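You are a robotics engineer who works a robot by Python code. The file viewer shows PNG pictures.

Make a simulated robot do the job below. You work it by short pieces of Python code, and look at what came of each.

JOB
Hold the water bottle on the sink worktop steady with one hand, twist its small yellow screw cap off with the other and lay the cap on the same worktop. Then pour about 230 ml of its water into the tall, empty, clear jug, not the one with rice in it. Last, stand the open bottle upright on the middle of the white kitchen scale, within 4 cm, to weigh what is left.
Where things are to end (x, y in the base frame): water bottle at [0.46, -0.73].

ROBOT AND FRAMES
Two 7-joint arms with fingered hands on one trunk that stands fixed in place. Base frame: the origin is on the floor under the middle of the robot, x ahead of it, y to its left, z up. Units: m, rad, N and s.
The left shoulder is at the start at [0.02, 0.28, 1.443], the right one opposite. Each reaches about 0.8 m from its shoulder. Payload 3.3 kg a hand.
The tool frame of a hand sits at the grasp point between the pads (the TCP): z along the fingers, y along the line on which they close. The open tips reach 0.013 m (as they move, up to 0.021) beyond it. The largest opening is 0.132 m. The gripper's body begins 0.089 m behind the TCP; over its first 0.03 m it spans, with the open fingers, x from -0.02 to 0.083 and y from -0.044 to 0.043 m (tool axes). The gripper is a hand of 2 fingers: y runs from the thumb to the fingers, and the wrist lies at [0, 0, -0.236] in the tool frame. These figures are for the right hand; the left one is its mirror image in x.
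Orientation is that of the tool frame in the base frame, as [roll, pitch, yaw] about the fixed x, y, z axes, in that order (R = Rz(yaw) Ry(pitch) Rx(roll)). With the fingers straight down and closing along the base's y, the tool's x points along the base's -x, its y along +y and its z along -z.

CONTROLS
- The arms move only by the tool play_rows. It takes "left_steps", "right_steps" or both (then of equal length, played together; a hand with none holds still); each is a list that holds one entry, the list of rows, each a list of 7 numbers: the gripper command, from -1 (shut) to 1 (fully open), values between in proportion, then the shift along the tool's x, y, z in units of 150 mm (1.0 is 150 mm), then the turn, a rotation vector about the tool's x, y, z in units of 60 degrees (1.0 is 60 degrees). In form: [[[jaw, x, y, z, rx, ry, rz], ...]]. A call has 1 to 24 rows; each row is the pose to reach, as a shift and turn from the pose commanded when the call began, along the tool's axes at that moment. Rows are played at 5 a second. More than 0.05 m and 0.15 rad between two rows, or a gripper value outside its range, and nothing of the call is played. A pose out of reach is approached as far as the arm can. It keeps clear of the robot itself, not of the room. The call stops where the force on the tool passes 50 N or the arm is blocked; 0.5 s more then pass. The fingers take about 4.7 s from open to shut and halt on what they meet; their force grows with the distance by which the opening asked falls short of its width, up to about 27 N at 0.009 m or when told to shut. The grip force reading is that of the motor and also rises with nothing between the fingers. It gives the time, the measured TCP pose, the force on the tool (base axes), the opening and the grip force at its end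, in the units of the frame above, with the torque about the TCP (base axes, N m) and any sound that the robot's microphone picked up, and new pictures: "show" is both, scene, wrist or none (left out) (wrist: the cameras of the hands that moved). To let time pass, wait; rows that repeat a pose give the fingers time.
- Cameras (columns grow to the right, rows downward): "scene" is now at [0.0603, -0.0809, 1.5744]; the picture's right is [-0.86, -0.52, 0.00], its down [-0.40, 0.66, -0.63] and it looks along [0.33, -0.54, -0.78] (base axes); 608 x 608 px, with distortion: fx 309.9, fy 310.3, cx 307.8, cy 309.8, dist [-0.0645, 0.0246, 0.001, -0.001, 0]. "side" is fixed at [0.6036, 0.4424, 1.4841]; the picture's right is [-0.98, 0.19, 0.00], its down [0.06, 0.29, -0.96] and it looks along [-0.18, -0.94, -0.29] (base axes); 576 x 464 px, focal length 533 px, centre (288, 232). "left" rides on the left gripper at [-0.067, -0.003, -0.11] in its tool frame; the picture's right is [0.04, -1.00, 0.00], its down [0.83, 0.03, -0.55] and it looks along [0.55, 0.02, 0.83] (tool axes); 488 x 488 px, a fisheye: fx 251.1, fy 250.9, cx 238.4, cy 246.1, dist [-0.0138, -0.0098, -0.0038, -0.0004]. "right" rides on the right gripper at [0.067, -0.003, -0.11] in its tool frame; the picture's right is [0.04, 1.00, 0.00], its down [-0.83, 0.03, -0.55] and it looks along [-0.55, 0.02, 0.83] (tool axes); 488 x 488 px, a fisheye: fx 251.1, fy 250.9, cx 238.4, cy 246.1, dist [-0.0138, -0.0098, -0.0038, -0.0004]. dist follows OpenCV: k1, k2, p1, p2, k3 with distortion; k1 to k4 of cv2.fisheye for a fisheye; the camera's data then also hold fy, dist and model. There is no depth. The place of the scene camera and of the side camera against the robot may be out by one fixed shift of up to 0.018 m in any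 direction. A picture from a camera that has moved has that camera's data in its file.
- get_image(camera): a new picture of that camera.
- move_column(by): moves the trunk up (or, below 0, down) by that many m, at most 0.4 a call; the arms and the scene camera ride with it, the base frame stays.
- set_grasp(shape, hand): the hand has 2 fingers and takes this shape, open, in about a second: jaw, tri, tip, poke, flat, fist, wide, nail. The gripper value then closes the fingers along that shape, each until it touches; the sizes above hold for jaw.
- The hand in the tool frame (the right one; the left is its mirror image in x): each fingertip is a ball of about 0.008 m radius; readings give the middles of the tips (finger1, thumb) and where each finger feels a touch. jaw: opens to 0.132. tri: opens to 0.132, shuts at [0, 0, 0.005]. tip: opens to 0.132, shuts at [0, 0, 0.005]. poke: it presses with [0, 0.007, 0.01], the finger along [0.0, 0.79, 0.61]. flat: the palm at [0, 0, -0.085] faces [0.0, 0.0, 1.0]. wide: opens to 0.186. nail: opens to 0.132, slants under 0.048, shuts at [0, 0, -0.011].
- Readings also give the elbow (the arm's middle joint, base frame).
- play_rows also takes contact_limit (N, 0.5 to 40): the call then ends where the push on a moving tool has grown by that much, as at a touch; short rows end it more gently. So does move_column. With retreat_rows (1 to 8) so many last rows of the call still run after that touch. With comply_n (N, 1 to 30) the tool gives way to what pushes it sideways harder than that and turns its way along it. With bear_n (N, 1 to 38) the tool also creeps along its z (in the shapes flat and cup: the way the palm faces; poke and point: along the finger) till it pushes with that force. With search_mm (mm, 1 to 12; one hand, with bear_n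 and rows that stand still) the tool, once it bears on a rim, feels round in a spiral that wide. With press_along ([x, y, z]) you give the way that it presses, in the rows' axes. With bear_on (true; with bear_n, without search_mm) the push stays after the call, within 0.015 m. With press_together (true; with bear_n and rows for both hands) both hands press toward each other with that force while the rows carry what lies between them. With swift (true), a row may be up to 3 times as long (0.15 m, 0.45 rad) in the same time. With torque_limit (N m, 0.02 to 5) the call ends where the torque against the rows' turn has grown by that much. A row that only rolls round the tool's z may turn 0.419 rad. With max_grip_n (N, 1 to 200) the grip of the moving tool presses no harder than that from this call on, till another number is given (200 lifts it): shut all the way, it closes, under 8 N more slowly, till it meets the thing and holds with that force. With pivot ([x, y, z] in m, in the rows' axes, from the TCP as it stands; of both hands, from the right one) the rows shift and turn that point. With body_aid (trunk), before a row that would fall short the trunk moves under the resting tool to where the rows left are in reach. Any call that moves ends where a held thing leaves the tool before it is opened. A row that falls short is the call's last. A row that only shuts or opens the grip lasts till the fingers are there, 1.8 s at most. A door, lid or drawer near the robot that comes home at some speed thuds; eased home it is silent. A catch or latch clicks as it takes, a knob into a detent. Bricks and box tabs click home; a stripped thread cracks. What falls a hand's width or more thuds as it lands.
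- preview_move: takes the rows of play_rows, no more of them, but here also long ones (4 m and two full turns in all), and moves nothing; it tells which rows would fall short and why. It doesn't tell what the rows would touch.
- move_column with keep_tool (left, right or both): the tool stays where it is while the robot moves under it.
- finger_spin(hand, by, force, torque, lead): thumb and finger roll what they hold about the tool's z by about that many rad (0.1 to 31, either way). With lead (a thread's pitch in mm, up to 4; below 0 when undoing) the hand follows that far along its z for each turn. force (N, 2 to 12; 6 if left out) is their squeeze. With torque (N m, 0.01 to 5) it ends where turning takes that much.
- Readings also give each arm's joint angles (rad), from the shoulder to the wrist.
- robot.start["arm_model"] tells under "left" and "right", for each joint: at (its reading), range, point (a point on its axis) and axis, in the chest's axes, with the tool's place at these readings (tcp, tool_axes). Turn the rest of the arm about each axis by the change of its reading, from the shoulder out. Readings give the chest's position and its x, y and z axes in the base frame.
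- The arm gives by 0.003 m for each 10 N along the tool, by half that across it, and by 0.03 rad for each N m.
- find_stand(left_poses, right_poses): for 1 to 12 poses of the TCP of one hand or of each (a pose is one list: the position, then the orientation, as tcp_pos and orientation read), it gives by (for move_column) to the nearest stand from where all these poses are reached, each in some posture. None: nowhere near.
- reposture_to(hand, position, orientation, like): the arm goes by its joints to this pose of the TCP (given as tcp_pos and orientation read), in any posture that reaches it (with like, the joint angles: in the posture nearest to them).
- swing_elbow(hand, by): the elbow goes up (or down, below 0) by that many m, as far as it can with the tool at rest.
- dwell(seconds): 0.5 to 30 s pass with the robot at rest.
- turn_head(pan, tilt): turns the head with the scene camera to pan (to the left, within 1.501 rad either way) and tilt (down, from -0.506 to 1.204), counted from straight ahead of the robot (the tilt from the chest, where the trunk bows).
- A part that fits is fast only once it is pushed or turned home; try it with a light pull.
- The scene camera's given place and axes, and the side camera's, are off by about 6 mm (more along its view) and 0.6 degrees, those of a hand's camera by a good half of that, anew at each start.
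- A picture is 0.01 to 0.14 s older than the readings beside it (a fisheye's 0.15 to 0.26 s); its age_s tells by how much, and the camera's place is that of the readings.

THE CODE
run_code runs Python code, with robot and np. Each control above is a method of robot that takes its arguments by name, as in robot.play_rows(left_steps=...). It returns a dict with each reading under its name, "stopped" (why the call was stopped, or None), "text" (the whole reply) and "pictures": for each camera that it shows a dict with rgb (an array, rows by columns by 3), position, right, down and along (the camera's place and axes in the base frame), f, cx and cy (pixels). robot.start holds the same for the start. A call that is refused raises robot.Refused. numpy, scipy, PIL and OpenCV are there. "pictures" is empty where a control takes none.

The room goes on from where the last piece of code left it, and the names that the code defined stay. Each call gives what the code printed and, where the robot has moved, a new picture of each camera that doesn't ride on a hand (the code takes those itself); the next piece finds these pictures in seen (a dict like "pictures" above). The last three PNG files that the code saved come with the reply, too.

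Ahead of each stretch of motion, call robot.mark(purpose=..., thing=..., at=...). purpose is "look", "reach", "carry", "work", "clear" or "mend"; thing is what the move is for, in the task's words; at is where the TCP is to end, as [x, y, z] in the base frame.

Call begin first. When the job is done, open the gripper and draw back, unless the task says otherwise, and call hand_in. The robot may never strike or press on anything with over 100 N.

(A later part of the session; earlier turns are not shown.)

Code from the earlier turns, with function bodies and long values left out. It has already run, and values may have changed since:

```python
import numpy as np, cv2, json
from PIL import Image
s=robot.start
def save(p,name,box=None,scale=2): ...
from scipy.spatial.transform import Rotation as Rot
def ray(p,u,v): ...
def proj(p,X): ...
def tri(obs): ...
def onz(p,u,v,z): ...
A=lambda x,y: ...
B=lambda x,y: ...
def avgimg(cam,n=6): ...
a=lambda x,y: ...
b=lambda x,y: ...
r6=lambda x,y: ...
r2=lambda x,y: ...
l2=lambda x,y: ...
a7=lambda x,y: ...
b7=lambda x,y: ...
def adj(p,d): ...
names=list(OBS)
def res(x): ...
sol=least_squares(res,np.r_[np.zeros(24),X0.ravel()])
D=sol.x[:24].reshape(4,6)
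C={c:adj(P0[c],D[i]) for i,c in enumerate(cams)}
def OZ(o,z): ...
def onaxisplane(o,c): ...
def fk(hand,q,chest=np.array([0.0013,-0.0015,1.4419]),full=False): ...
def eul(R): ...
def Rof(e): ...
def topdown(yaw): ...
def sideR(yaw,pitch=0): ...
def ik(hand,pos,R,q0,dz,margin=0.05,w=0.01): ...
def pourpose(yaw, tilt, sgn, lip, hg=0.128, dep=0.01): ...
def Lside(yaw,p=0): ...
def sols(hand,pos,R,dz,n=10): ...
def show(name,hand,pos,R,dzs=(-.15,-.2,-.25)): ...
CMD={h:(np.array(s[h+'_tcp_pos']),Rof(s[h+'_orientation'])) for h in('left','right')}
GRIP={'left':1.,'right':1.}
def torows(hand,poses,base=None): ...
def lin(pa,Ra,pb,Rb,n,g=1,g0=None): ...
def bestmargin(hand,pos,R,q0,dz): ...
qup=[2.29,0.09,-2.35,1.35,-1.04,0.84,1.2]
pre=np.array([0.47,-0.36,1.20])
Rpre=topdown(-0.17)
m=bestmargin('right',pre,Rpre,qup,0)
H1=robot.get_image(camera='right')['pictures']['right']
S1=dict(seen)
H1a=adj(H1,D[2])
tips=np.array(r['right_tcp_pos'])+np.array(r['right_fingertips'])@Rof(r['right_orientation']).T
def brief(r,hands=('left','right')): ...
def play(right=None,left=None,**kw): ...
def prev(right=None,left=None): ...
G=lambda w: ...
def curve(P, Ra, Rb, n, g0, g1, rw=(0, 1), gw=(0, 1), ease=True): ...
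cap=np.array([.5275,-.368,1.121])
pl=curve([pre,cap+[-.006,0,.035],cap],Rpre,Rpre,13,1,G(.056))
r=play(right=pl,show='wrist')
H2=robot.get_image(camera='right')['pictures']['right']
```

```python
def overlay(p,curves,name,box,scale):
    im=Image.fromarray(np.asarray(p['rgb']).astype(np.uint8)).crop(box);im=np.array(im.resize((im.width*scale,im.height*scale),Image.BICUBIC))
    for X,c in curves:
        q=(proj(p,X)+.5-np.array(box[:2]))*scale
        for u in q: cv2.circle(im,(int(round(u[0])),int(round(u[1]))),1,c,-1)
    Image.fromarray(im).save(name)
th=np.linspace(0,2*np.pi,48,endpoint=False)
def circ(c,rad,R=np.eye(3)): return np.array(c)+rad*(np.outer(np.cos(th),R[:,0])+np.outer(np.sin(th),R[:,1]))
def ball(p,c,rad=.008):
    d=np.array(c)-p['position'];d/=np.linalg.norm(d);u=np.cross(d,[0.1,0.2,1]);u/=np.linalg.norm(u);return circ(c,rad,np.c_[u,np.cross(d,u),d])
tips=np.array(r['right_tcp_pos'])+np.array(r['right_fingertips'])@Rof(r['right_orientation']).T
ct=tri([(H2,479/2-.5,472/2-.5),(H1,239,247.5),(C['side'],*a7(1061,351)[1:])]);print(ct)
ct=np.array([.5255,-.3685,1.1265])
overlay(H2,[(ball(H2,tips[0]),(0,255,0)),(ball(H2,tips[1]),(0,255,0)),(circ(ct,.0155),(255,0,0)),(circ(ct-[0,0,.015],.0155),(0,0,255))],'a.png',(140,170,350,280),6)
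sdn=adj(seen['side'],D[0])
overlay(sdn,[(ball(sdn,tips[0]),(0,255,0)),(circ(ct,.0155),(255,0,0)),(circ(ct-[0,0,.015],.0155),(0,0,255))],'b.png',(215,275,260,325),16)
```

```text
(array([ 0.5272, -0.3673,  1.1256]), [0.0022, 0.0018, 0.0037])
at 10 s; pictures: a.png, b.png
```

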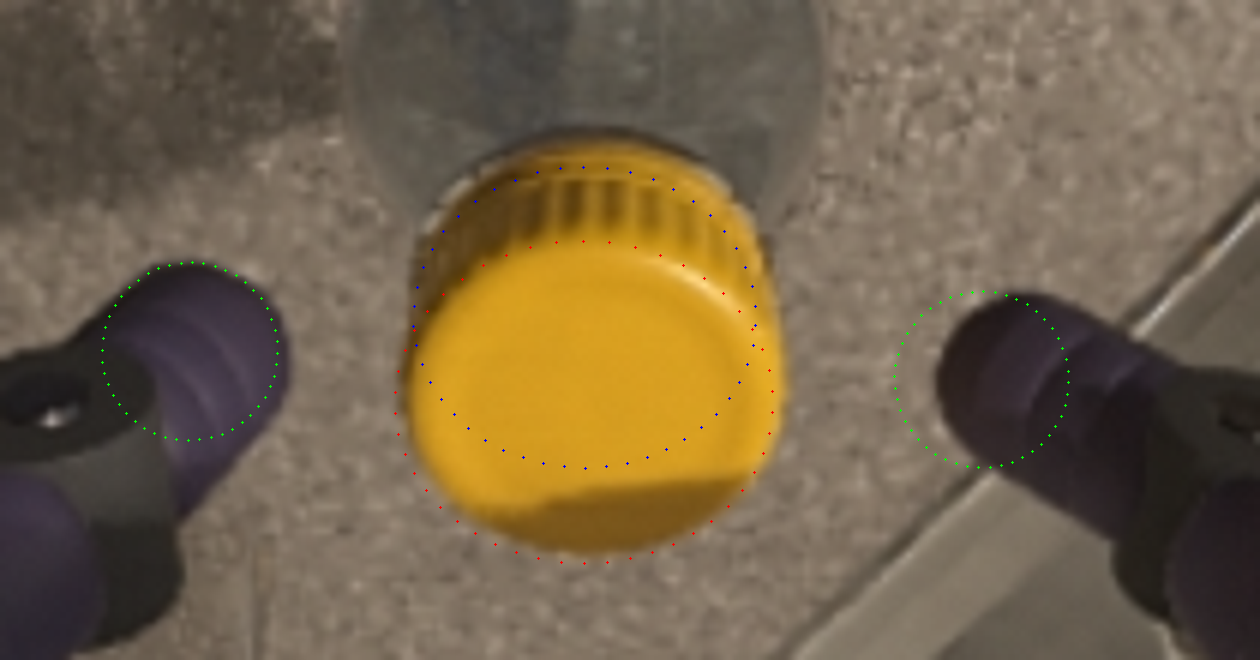

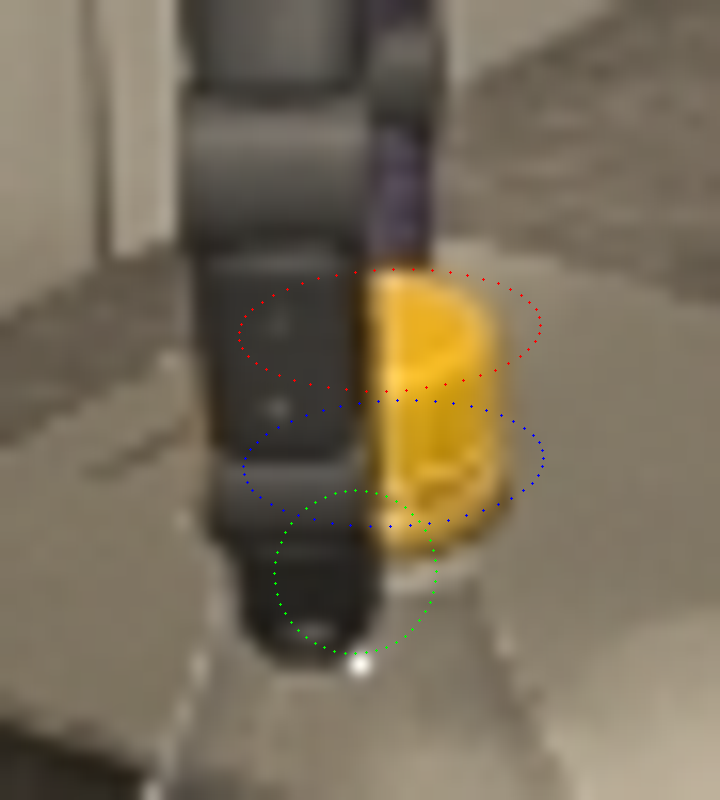

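```python
cap=np.array([.5253,-.3693,1.1235])
r=play(right=[(cap,Rpre,G(.05)),(cap,Rpre,G(.044)),(cap,Rpre,-1),(cap,Rpre,-1)]);brief(r,['right']);print(r['text'])
H3=robot.get_image(camera='right')['pictures']['right'];save(H3,'a.png',(120,110,370,310),4)
BP=np.array([0.45,-0.19]);LY=-0.9;LP=0.25
RL=Lside(LY,LP);dL=RL[:,2]
Lg=np.r_[BP,1.0]+dL*0.008
for dz in (.18,.2,.22):
    lp=curve([CMD['left'][0],[.33,0,1.33],Lg-dL*.11+[0,0,dz]],CMD['left'][1],RL,20,1,1)
    prev(left=lp+lin(lp[-1][0],RL,Lg+[0,0,dz],RL,3))
```

```text
t 12.1 stopped None
right pos [0.5231, -0.3691, 1.1229] ori [3.139, -0.002, 2.969] F [0.0, -0.7, 0.1] M [-0.02, -0.01, 0.03] w 0.0263 gf 27.2 
  q [1.721, 0.288, -2.405, 0.677, -1.126, 0.691, 0.663] elb [0.3057, -0.3468, 1.4676] tips [[0.0, 0.0205, 0.0043], [-0.0001, -0.0207, 0.0037]]
   left_mean force [0.03, 0.04, -0.01]
   right_mean force [0.02, -0.03, 0.36]
   right_touch [[0.0001, 0.0162, 0.0054], [-0.0001, -0.0146, 0.0043]]
   right joints allow a turn about the tool's z of [2.618, -3.84]
time: 12.1
left_tcp_pos: [0.2836, -0.0179, 1.4477]
left_orientation: [3.139, -0.002, 3.142]
left_force: [0.9, 0.1, 0.4]
left_mean force: [0.03, 0.04, -0.01]
left_moment: [-0.02, 0.01, 0.03]
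left_gripper_width: 0.1319
left_grip_force: 0.2
left_shape: jaw
left_fingertips: [[-0.0003, 0.0734, 0.0052], [-0.0001, -0.0749, 0.0048]]
left_joint angles: [2.813, -0.283, -2.047, 1.295, -0.941, 1.363, -1.391]
left_elbow: [0.1215, 0.1744, 1.6955]
right_tcp_pos: [0.5231, -0.3691, 1.1229]
right_orientation: [3.139, -0.002, 2.969]
right_force: [0.0, -0.7, 0.1]
right_mean force: [0.02, -0.03, 0.36]
right_moment: [-0.02, -0.01, 0.03]
right_gripper_width: 0.0263
right_grip_force: 27.2
right_shape: tip
right_fingertips: [[0.0, 0.0205, 0.0043], [-0.0001, -0.0207, 0.0037]]
right_touch: [[0.0001, 0.0162, 0.0054], [-0.0001, -0.0146, 0.0043]]
right_joint angles: [1.721, 0.288, -2.405, 0.677, -1.126, 0.691, 0.663]
right_elbow: [0.3057, -0.3468, 1.4676]
right joints allow a turn about the tool's z of: [2.618, -3.84]
trunk travel left (down, up): [-0.724, 0.037]
chest position: [0.0058, -0.0027, 1.4424]
chest axes: [[1.0, 0.0, -0.004], [0.0, 1.0, 0.0018], [0.004, -0.0018, 1.0]]
head pan, tilt: [-1.028, 0.887]
left hand would fall short: row 20 (row 20: joint 3, 7 at its end (1 is at the shoulder); short by 0.011 m and 0.052 rad; another posture of the arm reaches the last pose; with body_aid the robot looks for a place from which the rows are in reach)
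left fingertips at the last pose, as now bent (base frame): [[0.515, -0.154, 1.178], [0.398, -0.246, 1.178]]
every row is in reach
left fingertips at the last pose, as now bent (base frame): [[0.515, -0.154, 1.198], [0.398, -0.246, 1.198]]
every row is in reach
left fingertips at the last pose, as now bent (base frame): [[0.515, -0.154, 1.218], [0.398, -0.246, 1.218]]
at 12 s; pictures: scene, side, a.png
```

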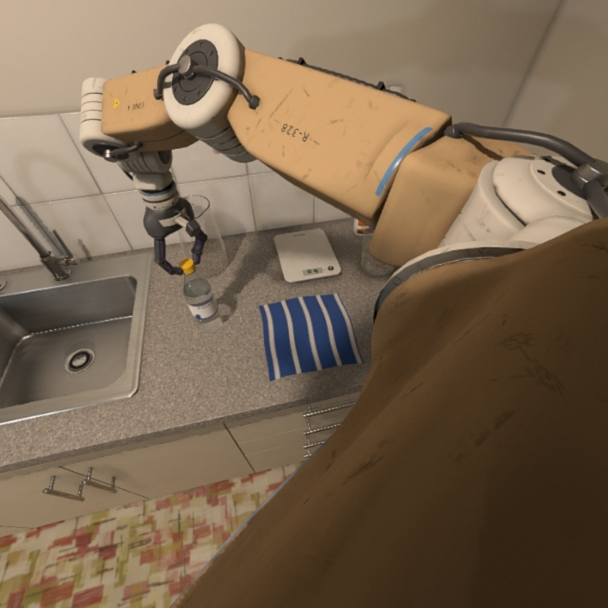

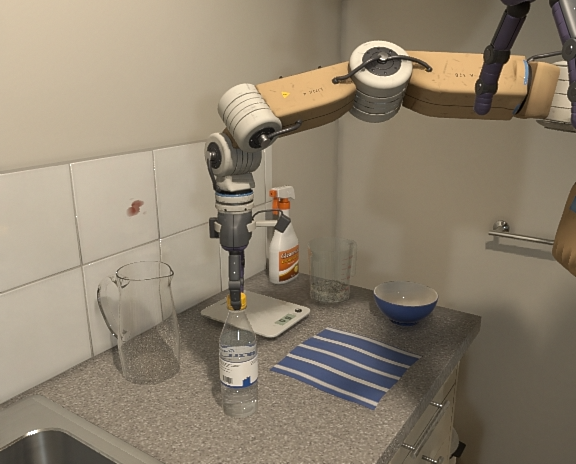

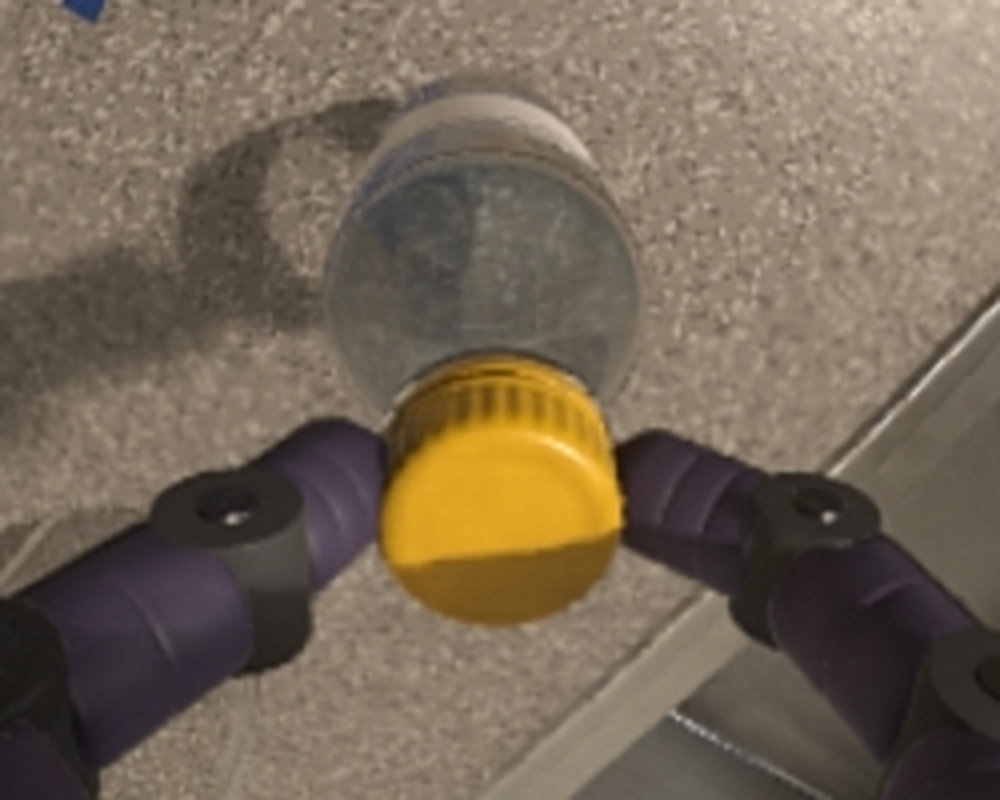

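```python
BP=np.array([0.45,-0.187]);Rtw=topdown(-1.1)
robot.mark(purpose='carry',thing='water bottle',at=[0.45,-0.187,1.123])
top=np.r_[BP,1.133]
pl=[(cap+[-.001,0,.004],Rpre,-1),(cap+[-.003,0,.011],Rpre,-1)]+curve([cap+[-.003,0,.011],cap+[-.03,.01,.035],top+[0,-.01,.025],top],Rpre,Rtw,16,-1,-1)+[(top,Rtw,-1)]*4
prev(right=pl)
r=play(right=pl);brief(r,['right'])
H4=robot.get_image(camera='right')['pictures']['right'];save(H4,'a.png',None,2)
```

```text
every row is in reach
right fingertips at the last pose, as now bent (base frame): [[0.469, -0.178, 1.128], [0.432, -0.196, 1.129]]
t 17.2 stopped None
right pos [0.4497, -0.1875, 1.1332] ori [3.14, -0.002, 2.042] F [0.5, 0.0, -4.6] M [-0.01, -0.01, 0.05] w 0.0263 gf 27.5 
  q [1.798, 0.246, -2.018, 1.372, -1.227, 0.288, 2.227] elb [0.3045, -0.3239, 1.4958] tips [[0.0, 0.0205, 0.0043], [-0.0001, -0.0207, 0.0037]]
   left_mean force [-0.22, -0.13, -0.1]
   right_mean force [0.0, 0.3, -4.25]
   right_touch [[0.0004, 0.0161, 0.0054], [0.0001, -0.0147, 0.0038]]
   right joints allow a turn about the tool's z of [0.873, -5.411]
at 17 s; pictures: scene, side, a.png
```

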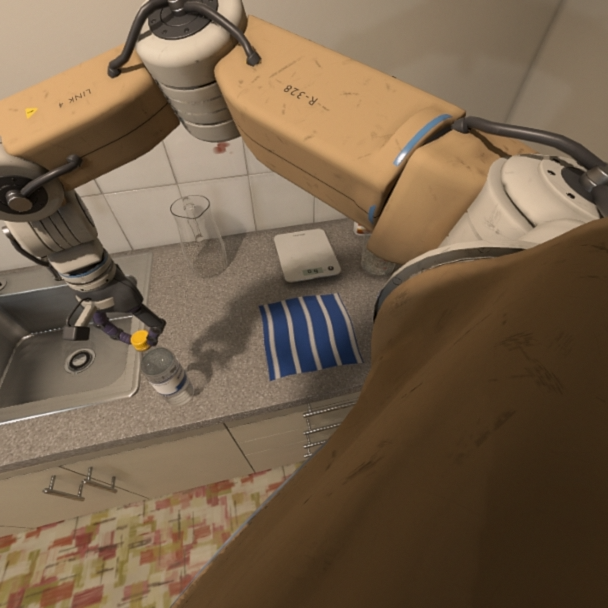

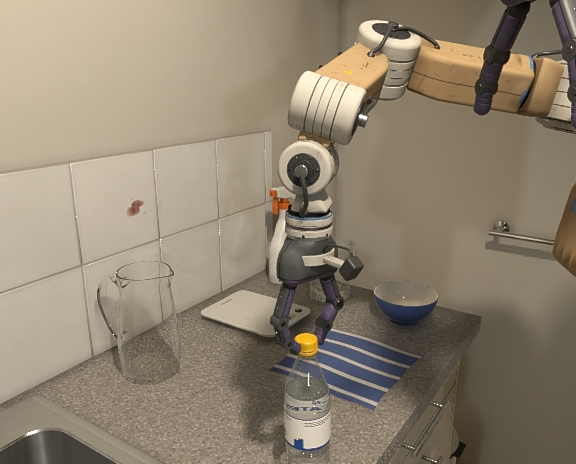

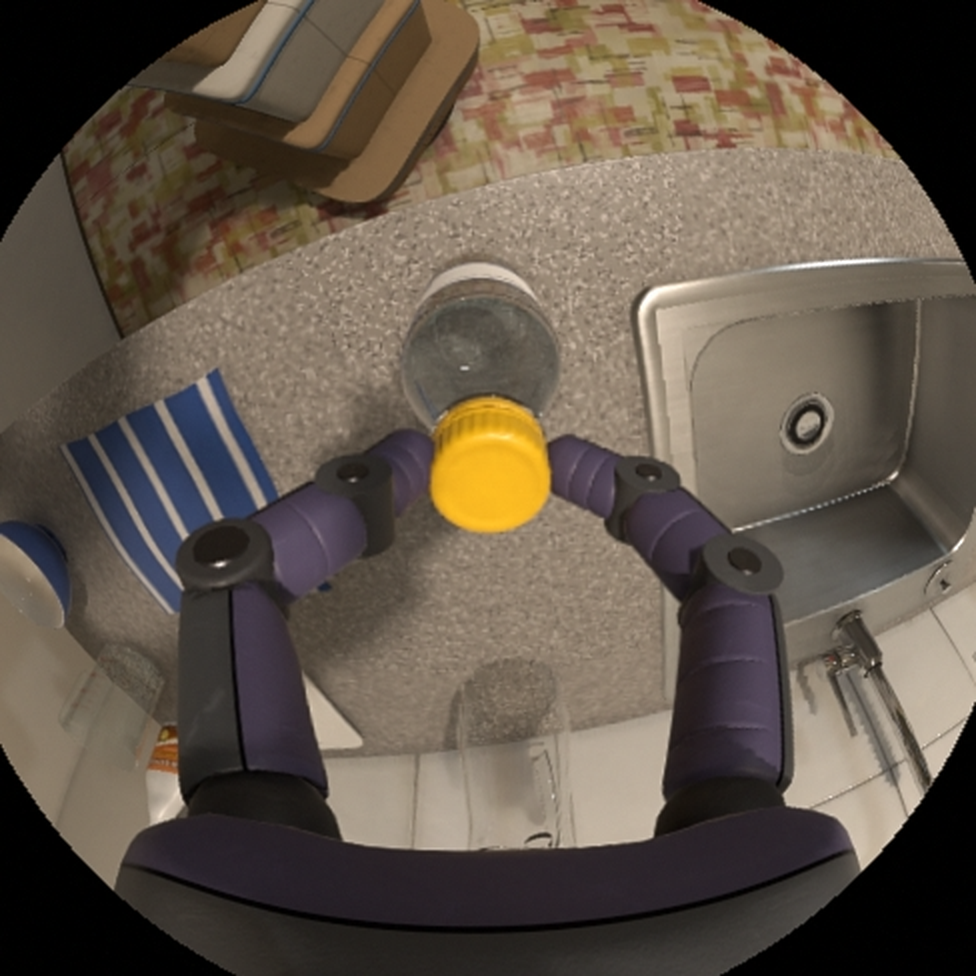

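```python
for dz in (-.2,-.21):
    for z in (1.123,1.16): print(dz,z,bestmargin('right',np.r_[BP,z],Rtw,r['right_joint angles'],dz))
Lg=np.r_[BP,1.0]+dL*0.008
robot.mark(purpose='reach',thing='water bottle',at=[float(v) for v in Lg])
r=robot.move_column(by=-0.2,keep_tool='right');brief(r);print(r['chest position'],r['chest axes'])
```

```text
-0.2 1.123 (np.float64(0.257), array([ 2.31,  0.09, -2.31,  1.26, -1.21,  0.89,  2.15]), np.float64(0.0), array([ 0.25, -0.28,  1.43]))
-0.2 1.16 (np.float64(0.186), array([ 2.37,  0.02, -2.38,  1.13, -1.28,  1.03,  2.03]), np.float64(0.0), array([ 0.24, -0.26,  1.44]))
-0.21 1.123 (np.float64(0.242), array([ 2.33,  0.07, -2.32,  1.23, -1.22,  0.93,  2.12]), np.float64(0.0), array([ 0.24, -0.28,  1.42]))
-0.21 1.16 (np.float64(0.157), array([ 2.38, -0.01, -2.41,  1.09, -1.31,  1.08,  1.98]), np.float64(0.0), array([ 0.23, -0.26,  1.43]))
t 20.8 stopped None
left pos [0.2839, -0.0189, 1.2475] ori [3.139, -0.002, 3.142] F [-0.5, 1.0, -0.2] M [0.0, 0.01, 0.03] w 0.1319 gf 0.0 
  q [2.885, -0.25, -2.147, 1.384, -0.527, 1.377, -1.077] elb [0.1132, 0.1888, 1.5037] tips [[-0.0003, 0.0734, 0.0052], [-0.0001, -0.0749, 0.0048]]
right pos [0.4505, -0.1886, 1.1341] ori [3.14, -0.002, 2.042] F [-0.8, 0.4, -4.6] M [0.03, 0.0, -0.02] w 0.026 gf 26.6 
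  q [2.272, 0.12, -2.112, 1.183, -1.466, 0.785, 2.016] elb [0.2586, -0.2933, 1.4165] tips [[0.0, 0.0205, 0.0043], [-0.0001, -0.0207, 0.0037]]
   right_touch [[0.0001, 0.0166, 0.0046], [0.0002, -0.0144, 0.0043]]
[0.0069, -0.0008, 1.2413] [[0.9998, 0.0, -0.0184], [0.0, 1.0, 0.001], [0.0184, -0.001, 0.9998]]
at 21 s; pictures: scene, side
```

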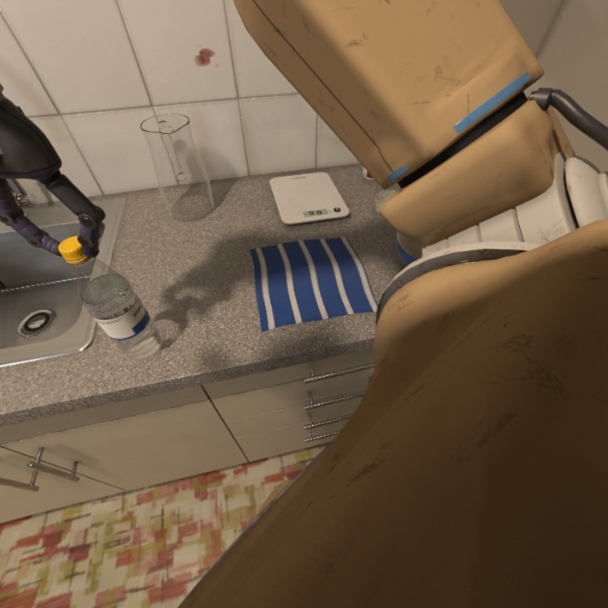

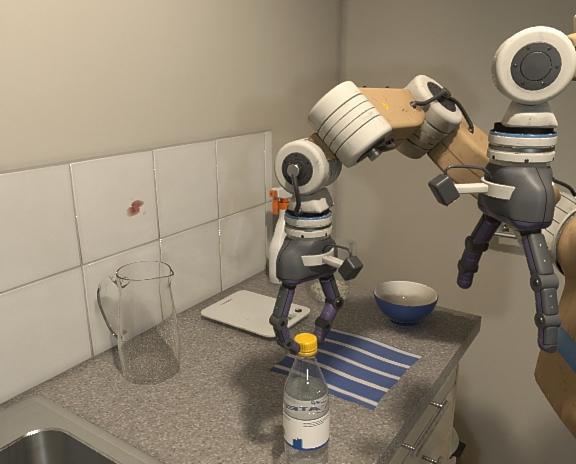

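```python
CMD['left']=(np.array(r['left_tcp_pos']),Rof(r['left_orientation']))
CMD['right']=(np.array(r['right_tcp_pos']),Rtw)
BP=CMD['right'][0][:2].copy()
Lg=np.r_[BP,1.0]+dL*0.008
Lpre=Lg-dL*0.075
lp=curve([CMD['left'][0],[.30,-.01,1.12],Lg-dL*.17,Lpre],CMD['left'][1],RL,20,1,G(.115),rw=(0,.85))
prev(left=lp+lin(Lpre,RL,Lg,RL,3))
dn=np.r_[BP,1.1232]
prev(right=[(dn,Rtw,-1)]+lin(dn,Rtw,dn,topdown(0.5),6,-1)+lin(dn,topdown(.5),dn+[0,0,.04],topdown(.5),4,-1))
for p,R,g in lp[::2]: print(p,p+R@[-.075,0,-.11],p+R@[0,.08,0],p+R@[0,-.08,0])
print('rcam',dn+Rtw@[.075,0,-.11])
```

```text
left hand would fall short: row 16 (row 16: joint 3, 7 at its end (1 is at the shoulder); short by 0.004 m and 0.035 rad; another posture of the arm reaches the last pose; with body_aid the robot looks for a place from which the rows are in reach)
left fingertips at the last pose, as now bent (base frame): [[0.515, -0.151, 0.998], [0.398, -0.244, 0.998]]
every row is in reach
right fingertips at the last pose, as now bent (base frame): [[0.44, -0.169, 1.157], [0.46, -0.205, 1.158]]
[ 0.2854 -0.0183  1.2367] [ 0.356  -0.0182  1.3495] [0.2874 0.0617 1.2353] [ 0.2833 -0.0983  1.238 ]
[ 0.2902 -0.0182  1.2088] [ 0.348  -0.0163  1.3287] [0.2981 0.0613 1.2037] [ 0.2823 -0.0976  1.2139]
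[ 0.298  -0.0211  1.1758] [ 0.3387 -0.015   1.3024] [0.3138 0.0569 1.167 ] [ 0.2822 -0.099   1.1846]
[ 0.3092 -0.0283  1.1412] [ 0.3298 -0.0152  1.2721] [0.3344 0.0468 1.1297] [ 0.2839 -0.1033  1.1527]
[ 0.3235 -0.0403  1.1082] [ 0.323  -0.0171  1.2393] [0.3588 0.0304 1.0958] [ 0.2881 -0.111   1.1206]
[ 0.3402 -0.0566  1.0791] [ 0.3198 -0.0209  1.2057] [0.3853 0.0086 1.068 ] [ 0.2951 -0.1217  1.0902]
[ 0.3582 -0.0759  1.0555] [ 0.3209 -0.0266  1.1734] [ 0.4118 -0.017   1.0478] [ 0.3047 -0.1348  1.0631]
[ 0.3761 -0.0963  1.0378] [ 0.3261 -0.0336  1.1442] [ 0.4362 -0.0435  1.035 ] [ 0.316  -0.149   1.0406]
[ 0.3922 -0.1156  1.0259] [ 0.3375 -0.0466  1.1258] [ 0.4549 -0.0658  1.0259] [ 0.3296 -0.1653  1.0259]
[ 0.4052 -0.1316  1.0187] [ 0.3505 -0.0626  1.1186] [ 0.4679 -0.0819  1.0187] [ 0.3426 -0.1813  1.0187]
rcam [ 0.4165 -0.1218  1.2332]
at 21 s; pictures: scene, side
```

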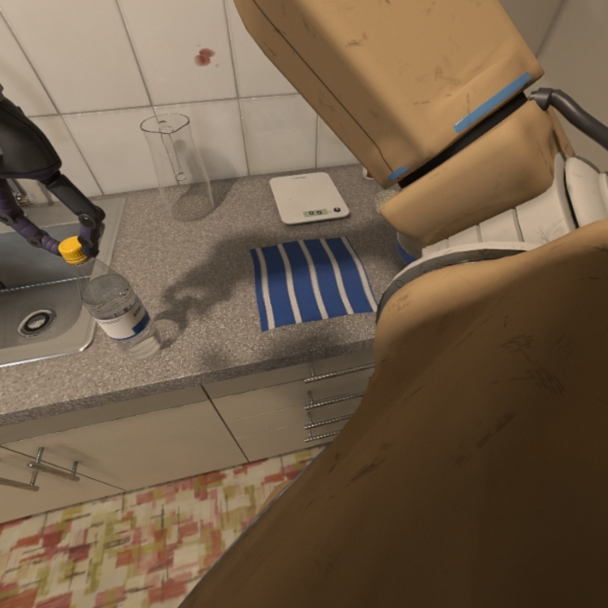

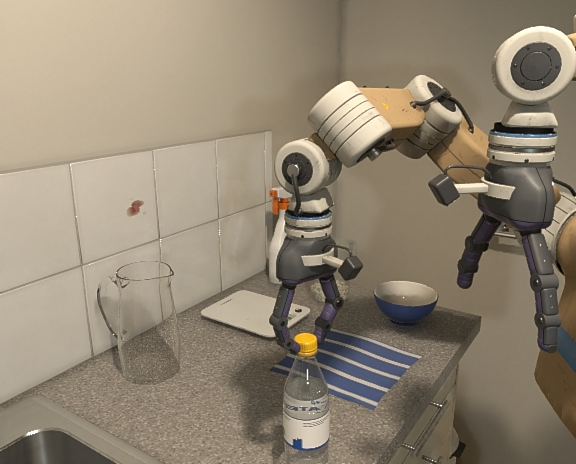

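```python
ql=[2.0,-0.1,-2.4,1.5,0,-0.3,-2.8]
for yaw in (-0.5,-0.7,-0.9,-1.1):
    for p in (0.25,0.4):
        R=Lside(yaw,p);d=R[:,2];g=np.r_[BP,1.0]+d*.008
        print(yaw,p,*bestmargin('left',g,R,ql,-.2)[:3],'|',*bestmargin('left',g-.09*d,R,ql,-.2)[:1])
        l_=curve([CMD['left'][0],[.30,-.01,1.12],g-d*.17,g-d*.075],CMD['left'][1],R,20,1,1,rw=(0,.9))
        print('   ',robot.preview_move(left_steps=[torows('left',l_+lin(g-d*.075,R,g,R,3))])['text'].split('\n')[0][:150])
```

```text
-0.5 0.25 0.078 [ 1.32 -0.32 -2.04  1.35  0.14 -1.19 -2.92] 0.0 | 0.14
    left hand would fall short: row 8, 9, 10, 11, 12, 13, 14, 15, 16, 17, 18, 19, 20, 21, 22, 23 (row 8: the arm would meet the robot's body; short by 0.0
-0.5 0.4 0.116 [ 1.26 -0.28 -1.77  1.36 -0.22 -1.15 -2.89] 0.0 | 0.221
    left hand would fall short: row 10, 11, 12, 13, 14, 15, 16, 17, 18, 19, 20, 21, 22, 23 (row 10: the arm would meet the robot's body; short by 0.015 m 
-0.7 0.25 0.152 [ 1.44 -0.25 -2.17  1.43  0.2  -0.98 -2.85] 0.0 | 0.197
    left hand would fall short: row 9, 10, 11, 12, 13, 14, 15, 16, 17, 18, 19, 20, 21, 22, 23 (row 9: the arm would meet the robot's body; short by 0.004 
-0.7 0.4 0.202 [ 1.41 -0.2  -1.91  1.44 -0.19 -0.91 -2.8 ] 0.0 | 0.365
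    left hand would fall short: row 11, 12, 13, 14, 15, 16, 17, 18, 19, 20, 21, 22, 23 (row 11: the arm would meet the robot's body; short by 0.018 m and 
-0.9 0.25 0.186 [ 1.54 -0.22 -2.32  1.43  0.34 -0.73 -2.82] 0.0 | 0.047
    every row is in reach
-0.9 0.4 0.239 [ 1.55 -0.16 -2.1   1.46 -0.02 -0.65 -2.76] 0.0 | 0.374
    every row is in reach
-1.1 0.25 0.16 [ 1.56 -0.18 -2.41  1.35  0.47 -0.43 -2.84] 0.0 | 0.002
    every row is in reach
-1.1 0.4 0.241 [ 1.64 -0.16 -2.27  1.39  0.18 -0.37 -2.76] 0.0 | 0.203
    every row is in reach
at 21 s; pictures: scene, side
```

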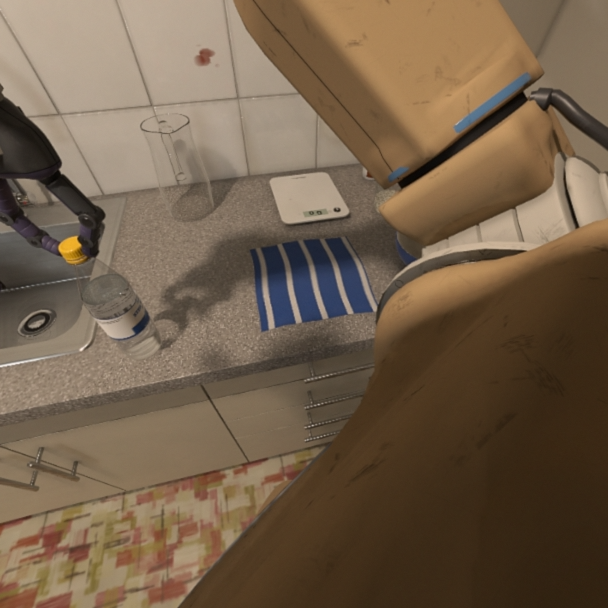

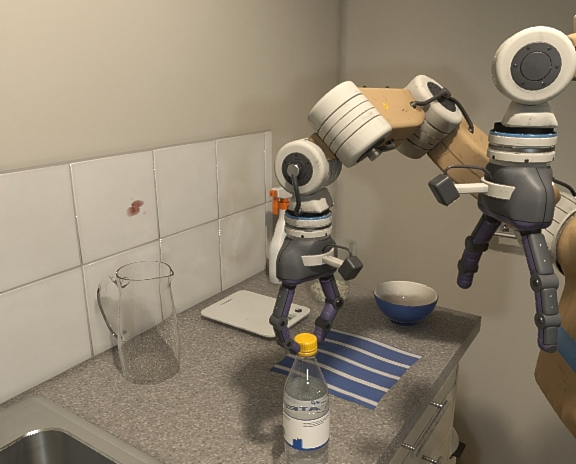

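```python
RL=Lside(-1.0,0.32);dL=RL[:,2];Lg=np.r_[BP,0.99]+dL*0.006;Lpre=Lg-dL*.06
lp=curve([CMD['left'][0],[.305,-.005,1.12],Lg-dL*.17,Lpre],CMD['left'][1],RL,20,1,G(.112),rw=(0,.9))
t=robot.preview_move(left_steps=[torows('left',lp+lin(Lpre,RL,Lg,RL,3))]);print(t['text'])
if 'every row' in t['text']:
    rp=curve([CMD['right'][0],dn],Rtw,Rtw,8,-1,-1)+[(dn,Rtw,-1)]*12
    r=play(right=rp,left=lp);brief(r)
    L1=robot.get_image(camera='left')['pictures']['left']
    H5=robot.get_image(camera='right')['pictures']['right'];save(H5,'b.png',None,2)
    bp=np.array(r['right_tcp_pos'])[:2]
    tips=np.array(r['left_tcp_pos'])+np.array(r['left_fingertips'])@Rof(r['left_orientation']).T
    overlay(L1,[(circ(np.r_[bp,z],.0325),(255,0,0)) for z in(.915,.969,1.02)]+[(ball(L1,t_),(0,255,0)) for t_ in tips],'a.png',(0,0,488,488),2)
```

```text
every row is in reach
left fingertips at the last pose, as now bent (base frame): [[0.517, -0.156, 0.988], [0.392, -0.237, 0.988]]
t 25.9 stopped None
left pos [0.4233, -0.1435, 1.0077] ori [-3.131, 1.256, 2.149] F [0.3, 0.4, 0.8] M [0.0, -0.02, 0.01] w 0.1122 gf 0.1 
  q [1.717, -0.059, -2.402, 1.78, 0.443, -0.731, -2.882] elb [0.3113, 0.244, 1.2615] tips [[-0.0002, 0.0646, 0.0047], [0.0, -0.0638, 0.0056]]
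right pos [0.4508, -0.1875, 1.1237] ori [3.14, -0.002, 2.042] F [-0.1, -0.3, -0.9] M [-0.01, -0.02, 0.03] w 0.026 gf 27.0 
  q [2.311, 0.129, -2.204, 1.286, -1.304, 0.824, 2.136] elb [0.2536, -0.2966, 1.4242] tips [[0.0, 0.0205, 0.0043], [-0.0001, -0.0207, 0.0037]]
   right_touch [[0.0004, 0.0157, 0.0046], [0.0001, -0.0151, 0.004]]
   left joints allow a turn about the tool's z of [0.175, -5.76]
   right joints allow a turn about the tool's z of [0.873, -5.411]
at 26 s; pictures: scene, side, b.png, a.png
```

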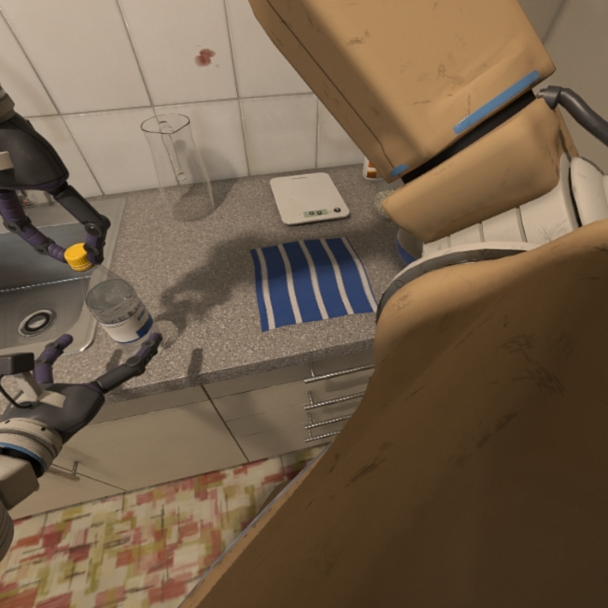

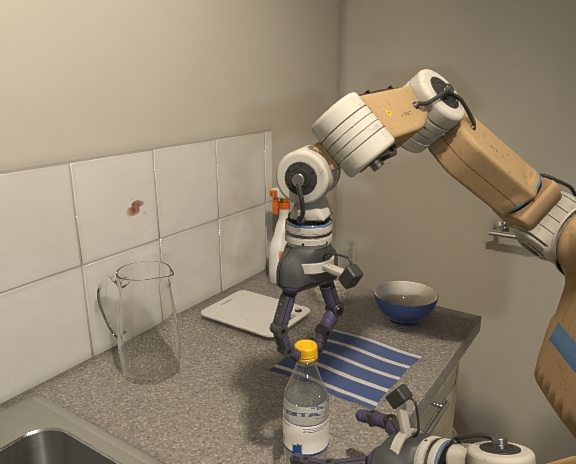

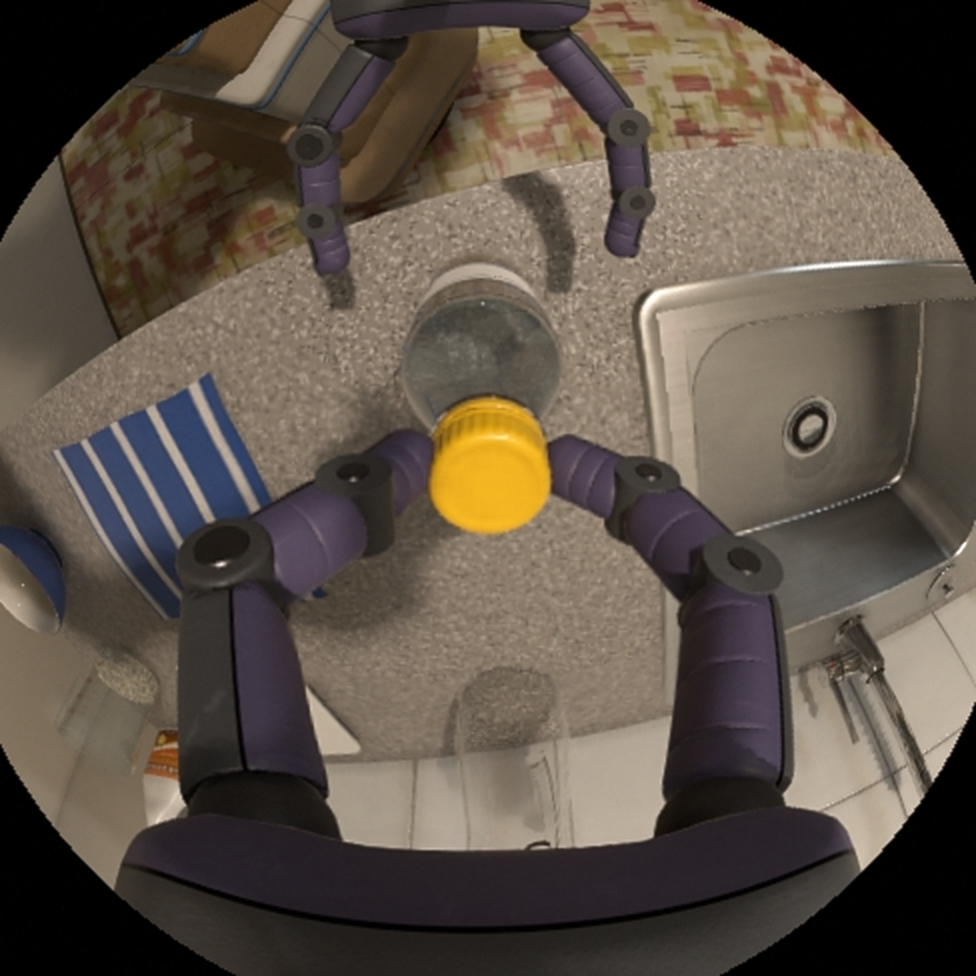

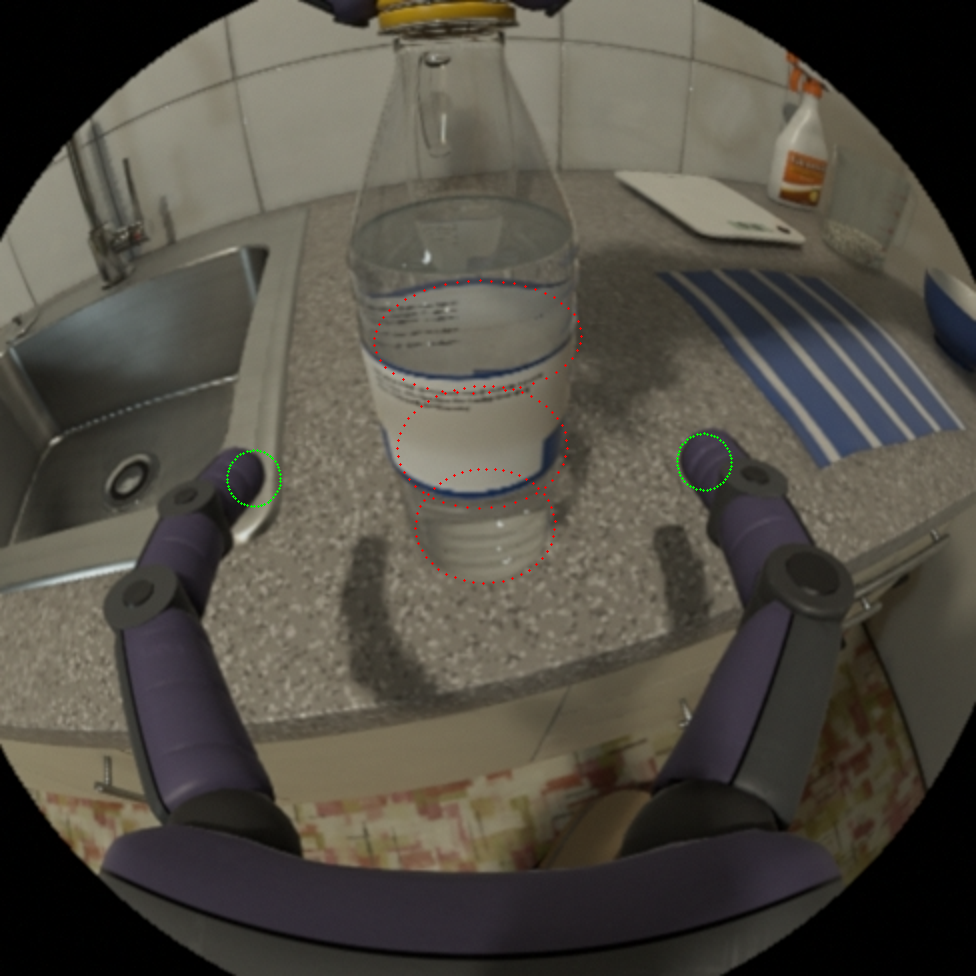

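```python
Lg2=Lg+RL[:,1]*0.0012
lp=curve([CMD['left'][0],Lg2],RL,RL,7,G(.112),G(.082))+[(Lg2,RL,G(.076)),(Lg2,RL,-1),(Lg2,RL,-1)]
r=play(left=lp);brief(r)
L2=robot.get_image(camera='left')['pictures']['left'];save(L2,'a.png',None,2)
H6=robot.get_image(camera='right')['pictures']['right'];save(H6,'b.png',None,2)
```

```text
t 29.7 stopped None
left pos [0.4532, -0.1921, 0.9898] ori [-3.133, 1.255, 2.145] F [1.0, -1.7, -0.1] M [0.02, -0.03, 0.02] w 0.0502 gf 27.0 
  q [1.618, -0.19, -2.349, 1.464, 0.316, -0.599, -2.779] elb [0.3061, 0.205, 1.2328] tips [[-0.0001, 0.0325, 0.0046], [0.0007, -0.035, 0.0041]]
right pos [0.4507, -0.1878, 1.1237] ori [-3.141, -0.002, 2.042] F [-1.7, 1.2, -0.3] M [0.02, 0.04, 0.01] w 0.0259 gf 26.7 
  q [2.311, 0.127, -2.204, 1.286, -1.306, 0.826, 2.135] elb [0.2499, -0.2967, 1.425] tips [[-0.0004, 0.0206, 0.0045], [-0.0001, -0.0207, 0.0037]]
   left_mean force [0.52, -0.62, -0.03]
   left_touch [[0.0011, 0.0274, 0.003], [-0.0005, -0.0291, 0.0041]]
   right_mean force [-0.53, 0.66, -0.26]
   right_touch [[0.0007, 0.0161, 0.0044], [-0.0001, -0.0153, 0.0035]]
   left joints allow a turn about the tool's z of [0.349, -4.014]
at 30 s; pictures: scene, side, a.png, b.png
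```

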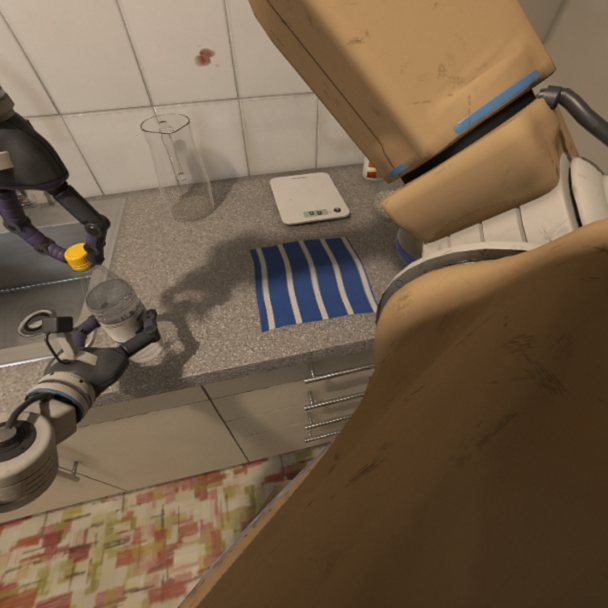

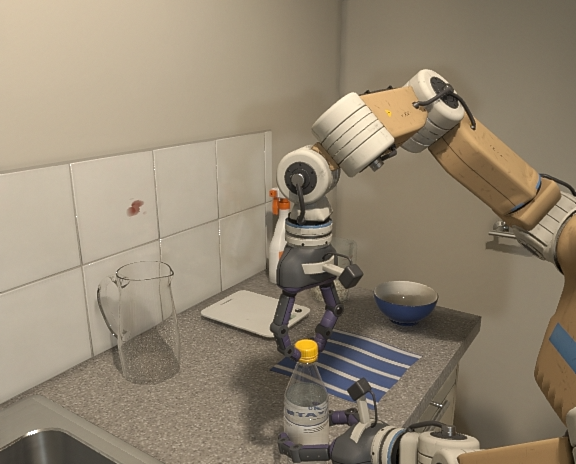

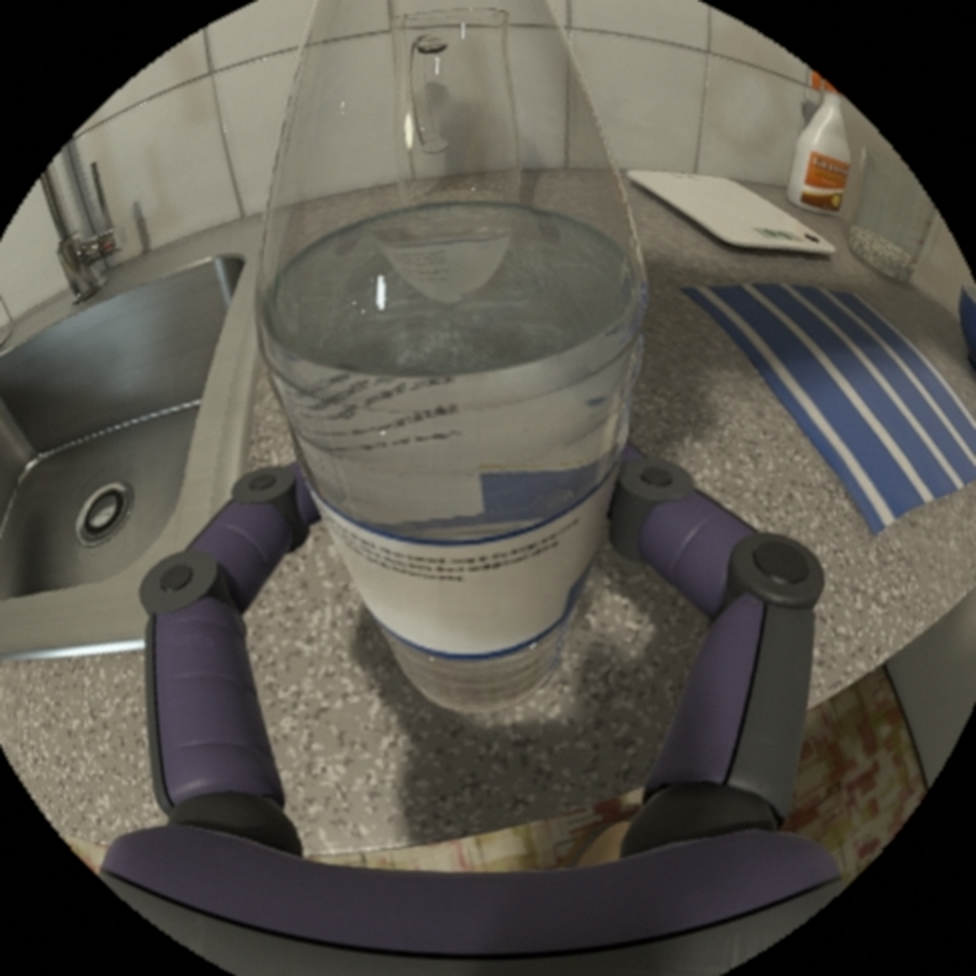

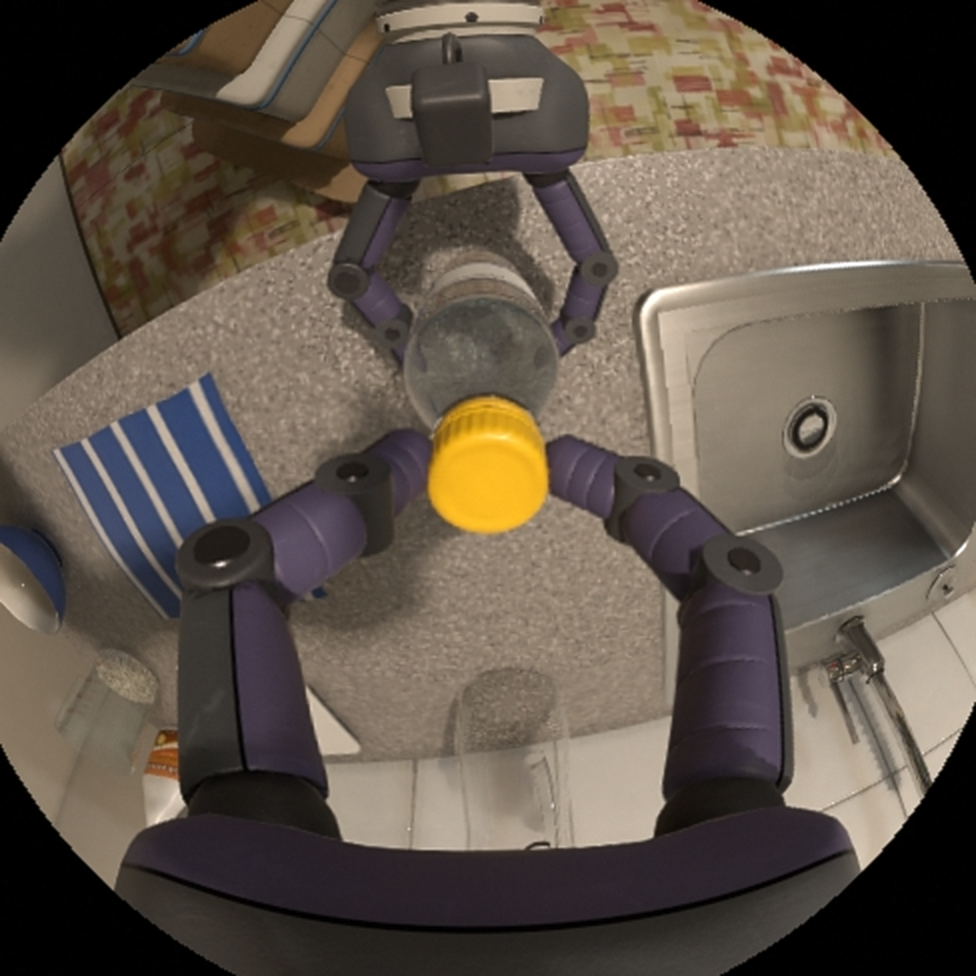

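```python
robot.mark(purpose='work',thing='yellow screw cap',at=[float(v) for v in dn+[0,0,.006]])
Rtw2=topdown(0.4)
r=play(right=curve([dn,dn+[0,0,.0006]],Rtw,Rtw2,12,-1,-1),torque_limit=1.5);brief(r)
L3=robot.get_image(camera='left')['pictures']['left'];save(L3,'a.png',None,2)
H7=robot.get_image(camera='right')['pictures']['right'];save(H7,'b.png',None,2)
```

```text
t 32.2 stopped stopped in row 9 (right hand): the held thing left the tool; the commanded pose is now the measured one
left pos [0.4562, -0.1926, 0.9902] ori [-3.064, 1.25, 2.217] F [0.1, 0.3, -0.1] M [-0.1, 0.26, 0.0] w 0.0498 gf 26.7 
  q [1.616, -0.185, -2.339, 1.454, 0.304, -0.581, -2.756] elb [0.3076, 0.2064, 1.2315] tips [[-0.0002, 0.0333, 0.0044], [0.0, -0.0328, 0.0036]]
right pos [0.4481, -0.1869, 1.1244] ori [-3.14, -0.007, 3.107] F [-2.7, 0.6, 0.6] M [0.02, -0.02, -0.03] w 0.0001 gf 27.3 
  q [2.375, 0.099, -2.337, 1.344, -1.131, 0.909, 1.169] elb [0.2394, -0.2876, 1.4399] tips [[0.0001, 0.0046, 0.0034], [-0.0007, -0.0054, 0.0045]]
   left_touch [[0.0, 0.0286, 0.0028], [-0.0003, -0.0278, 0.0041]]
   right joints allow a turn about the tool's z of [1.92, -4.363]
   stopped in row 9 (right hand) the held thing left the tool; the commanded pose is now the measured one
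at 32 s; pictures: scene, side, a.png, b.png
```

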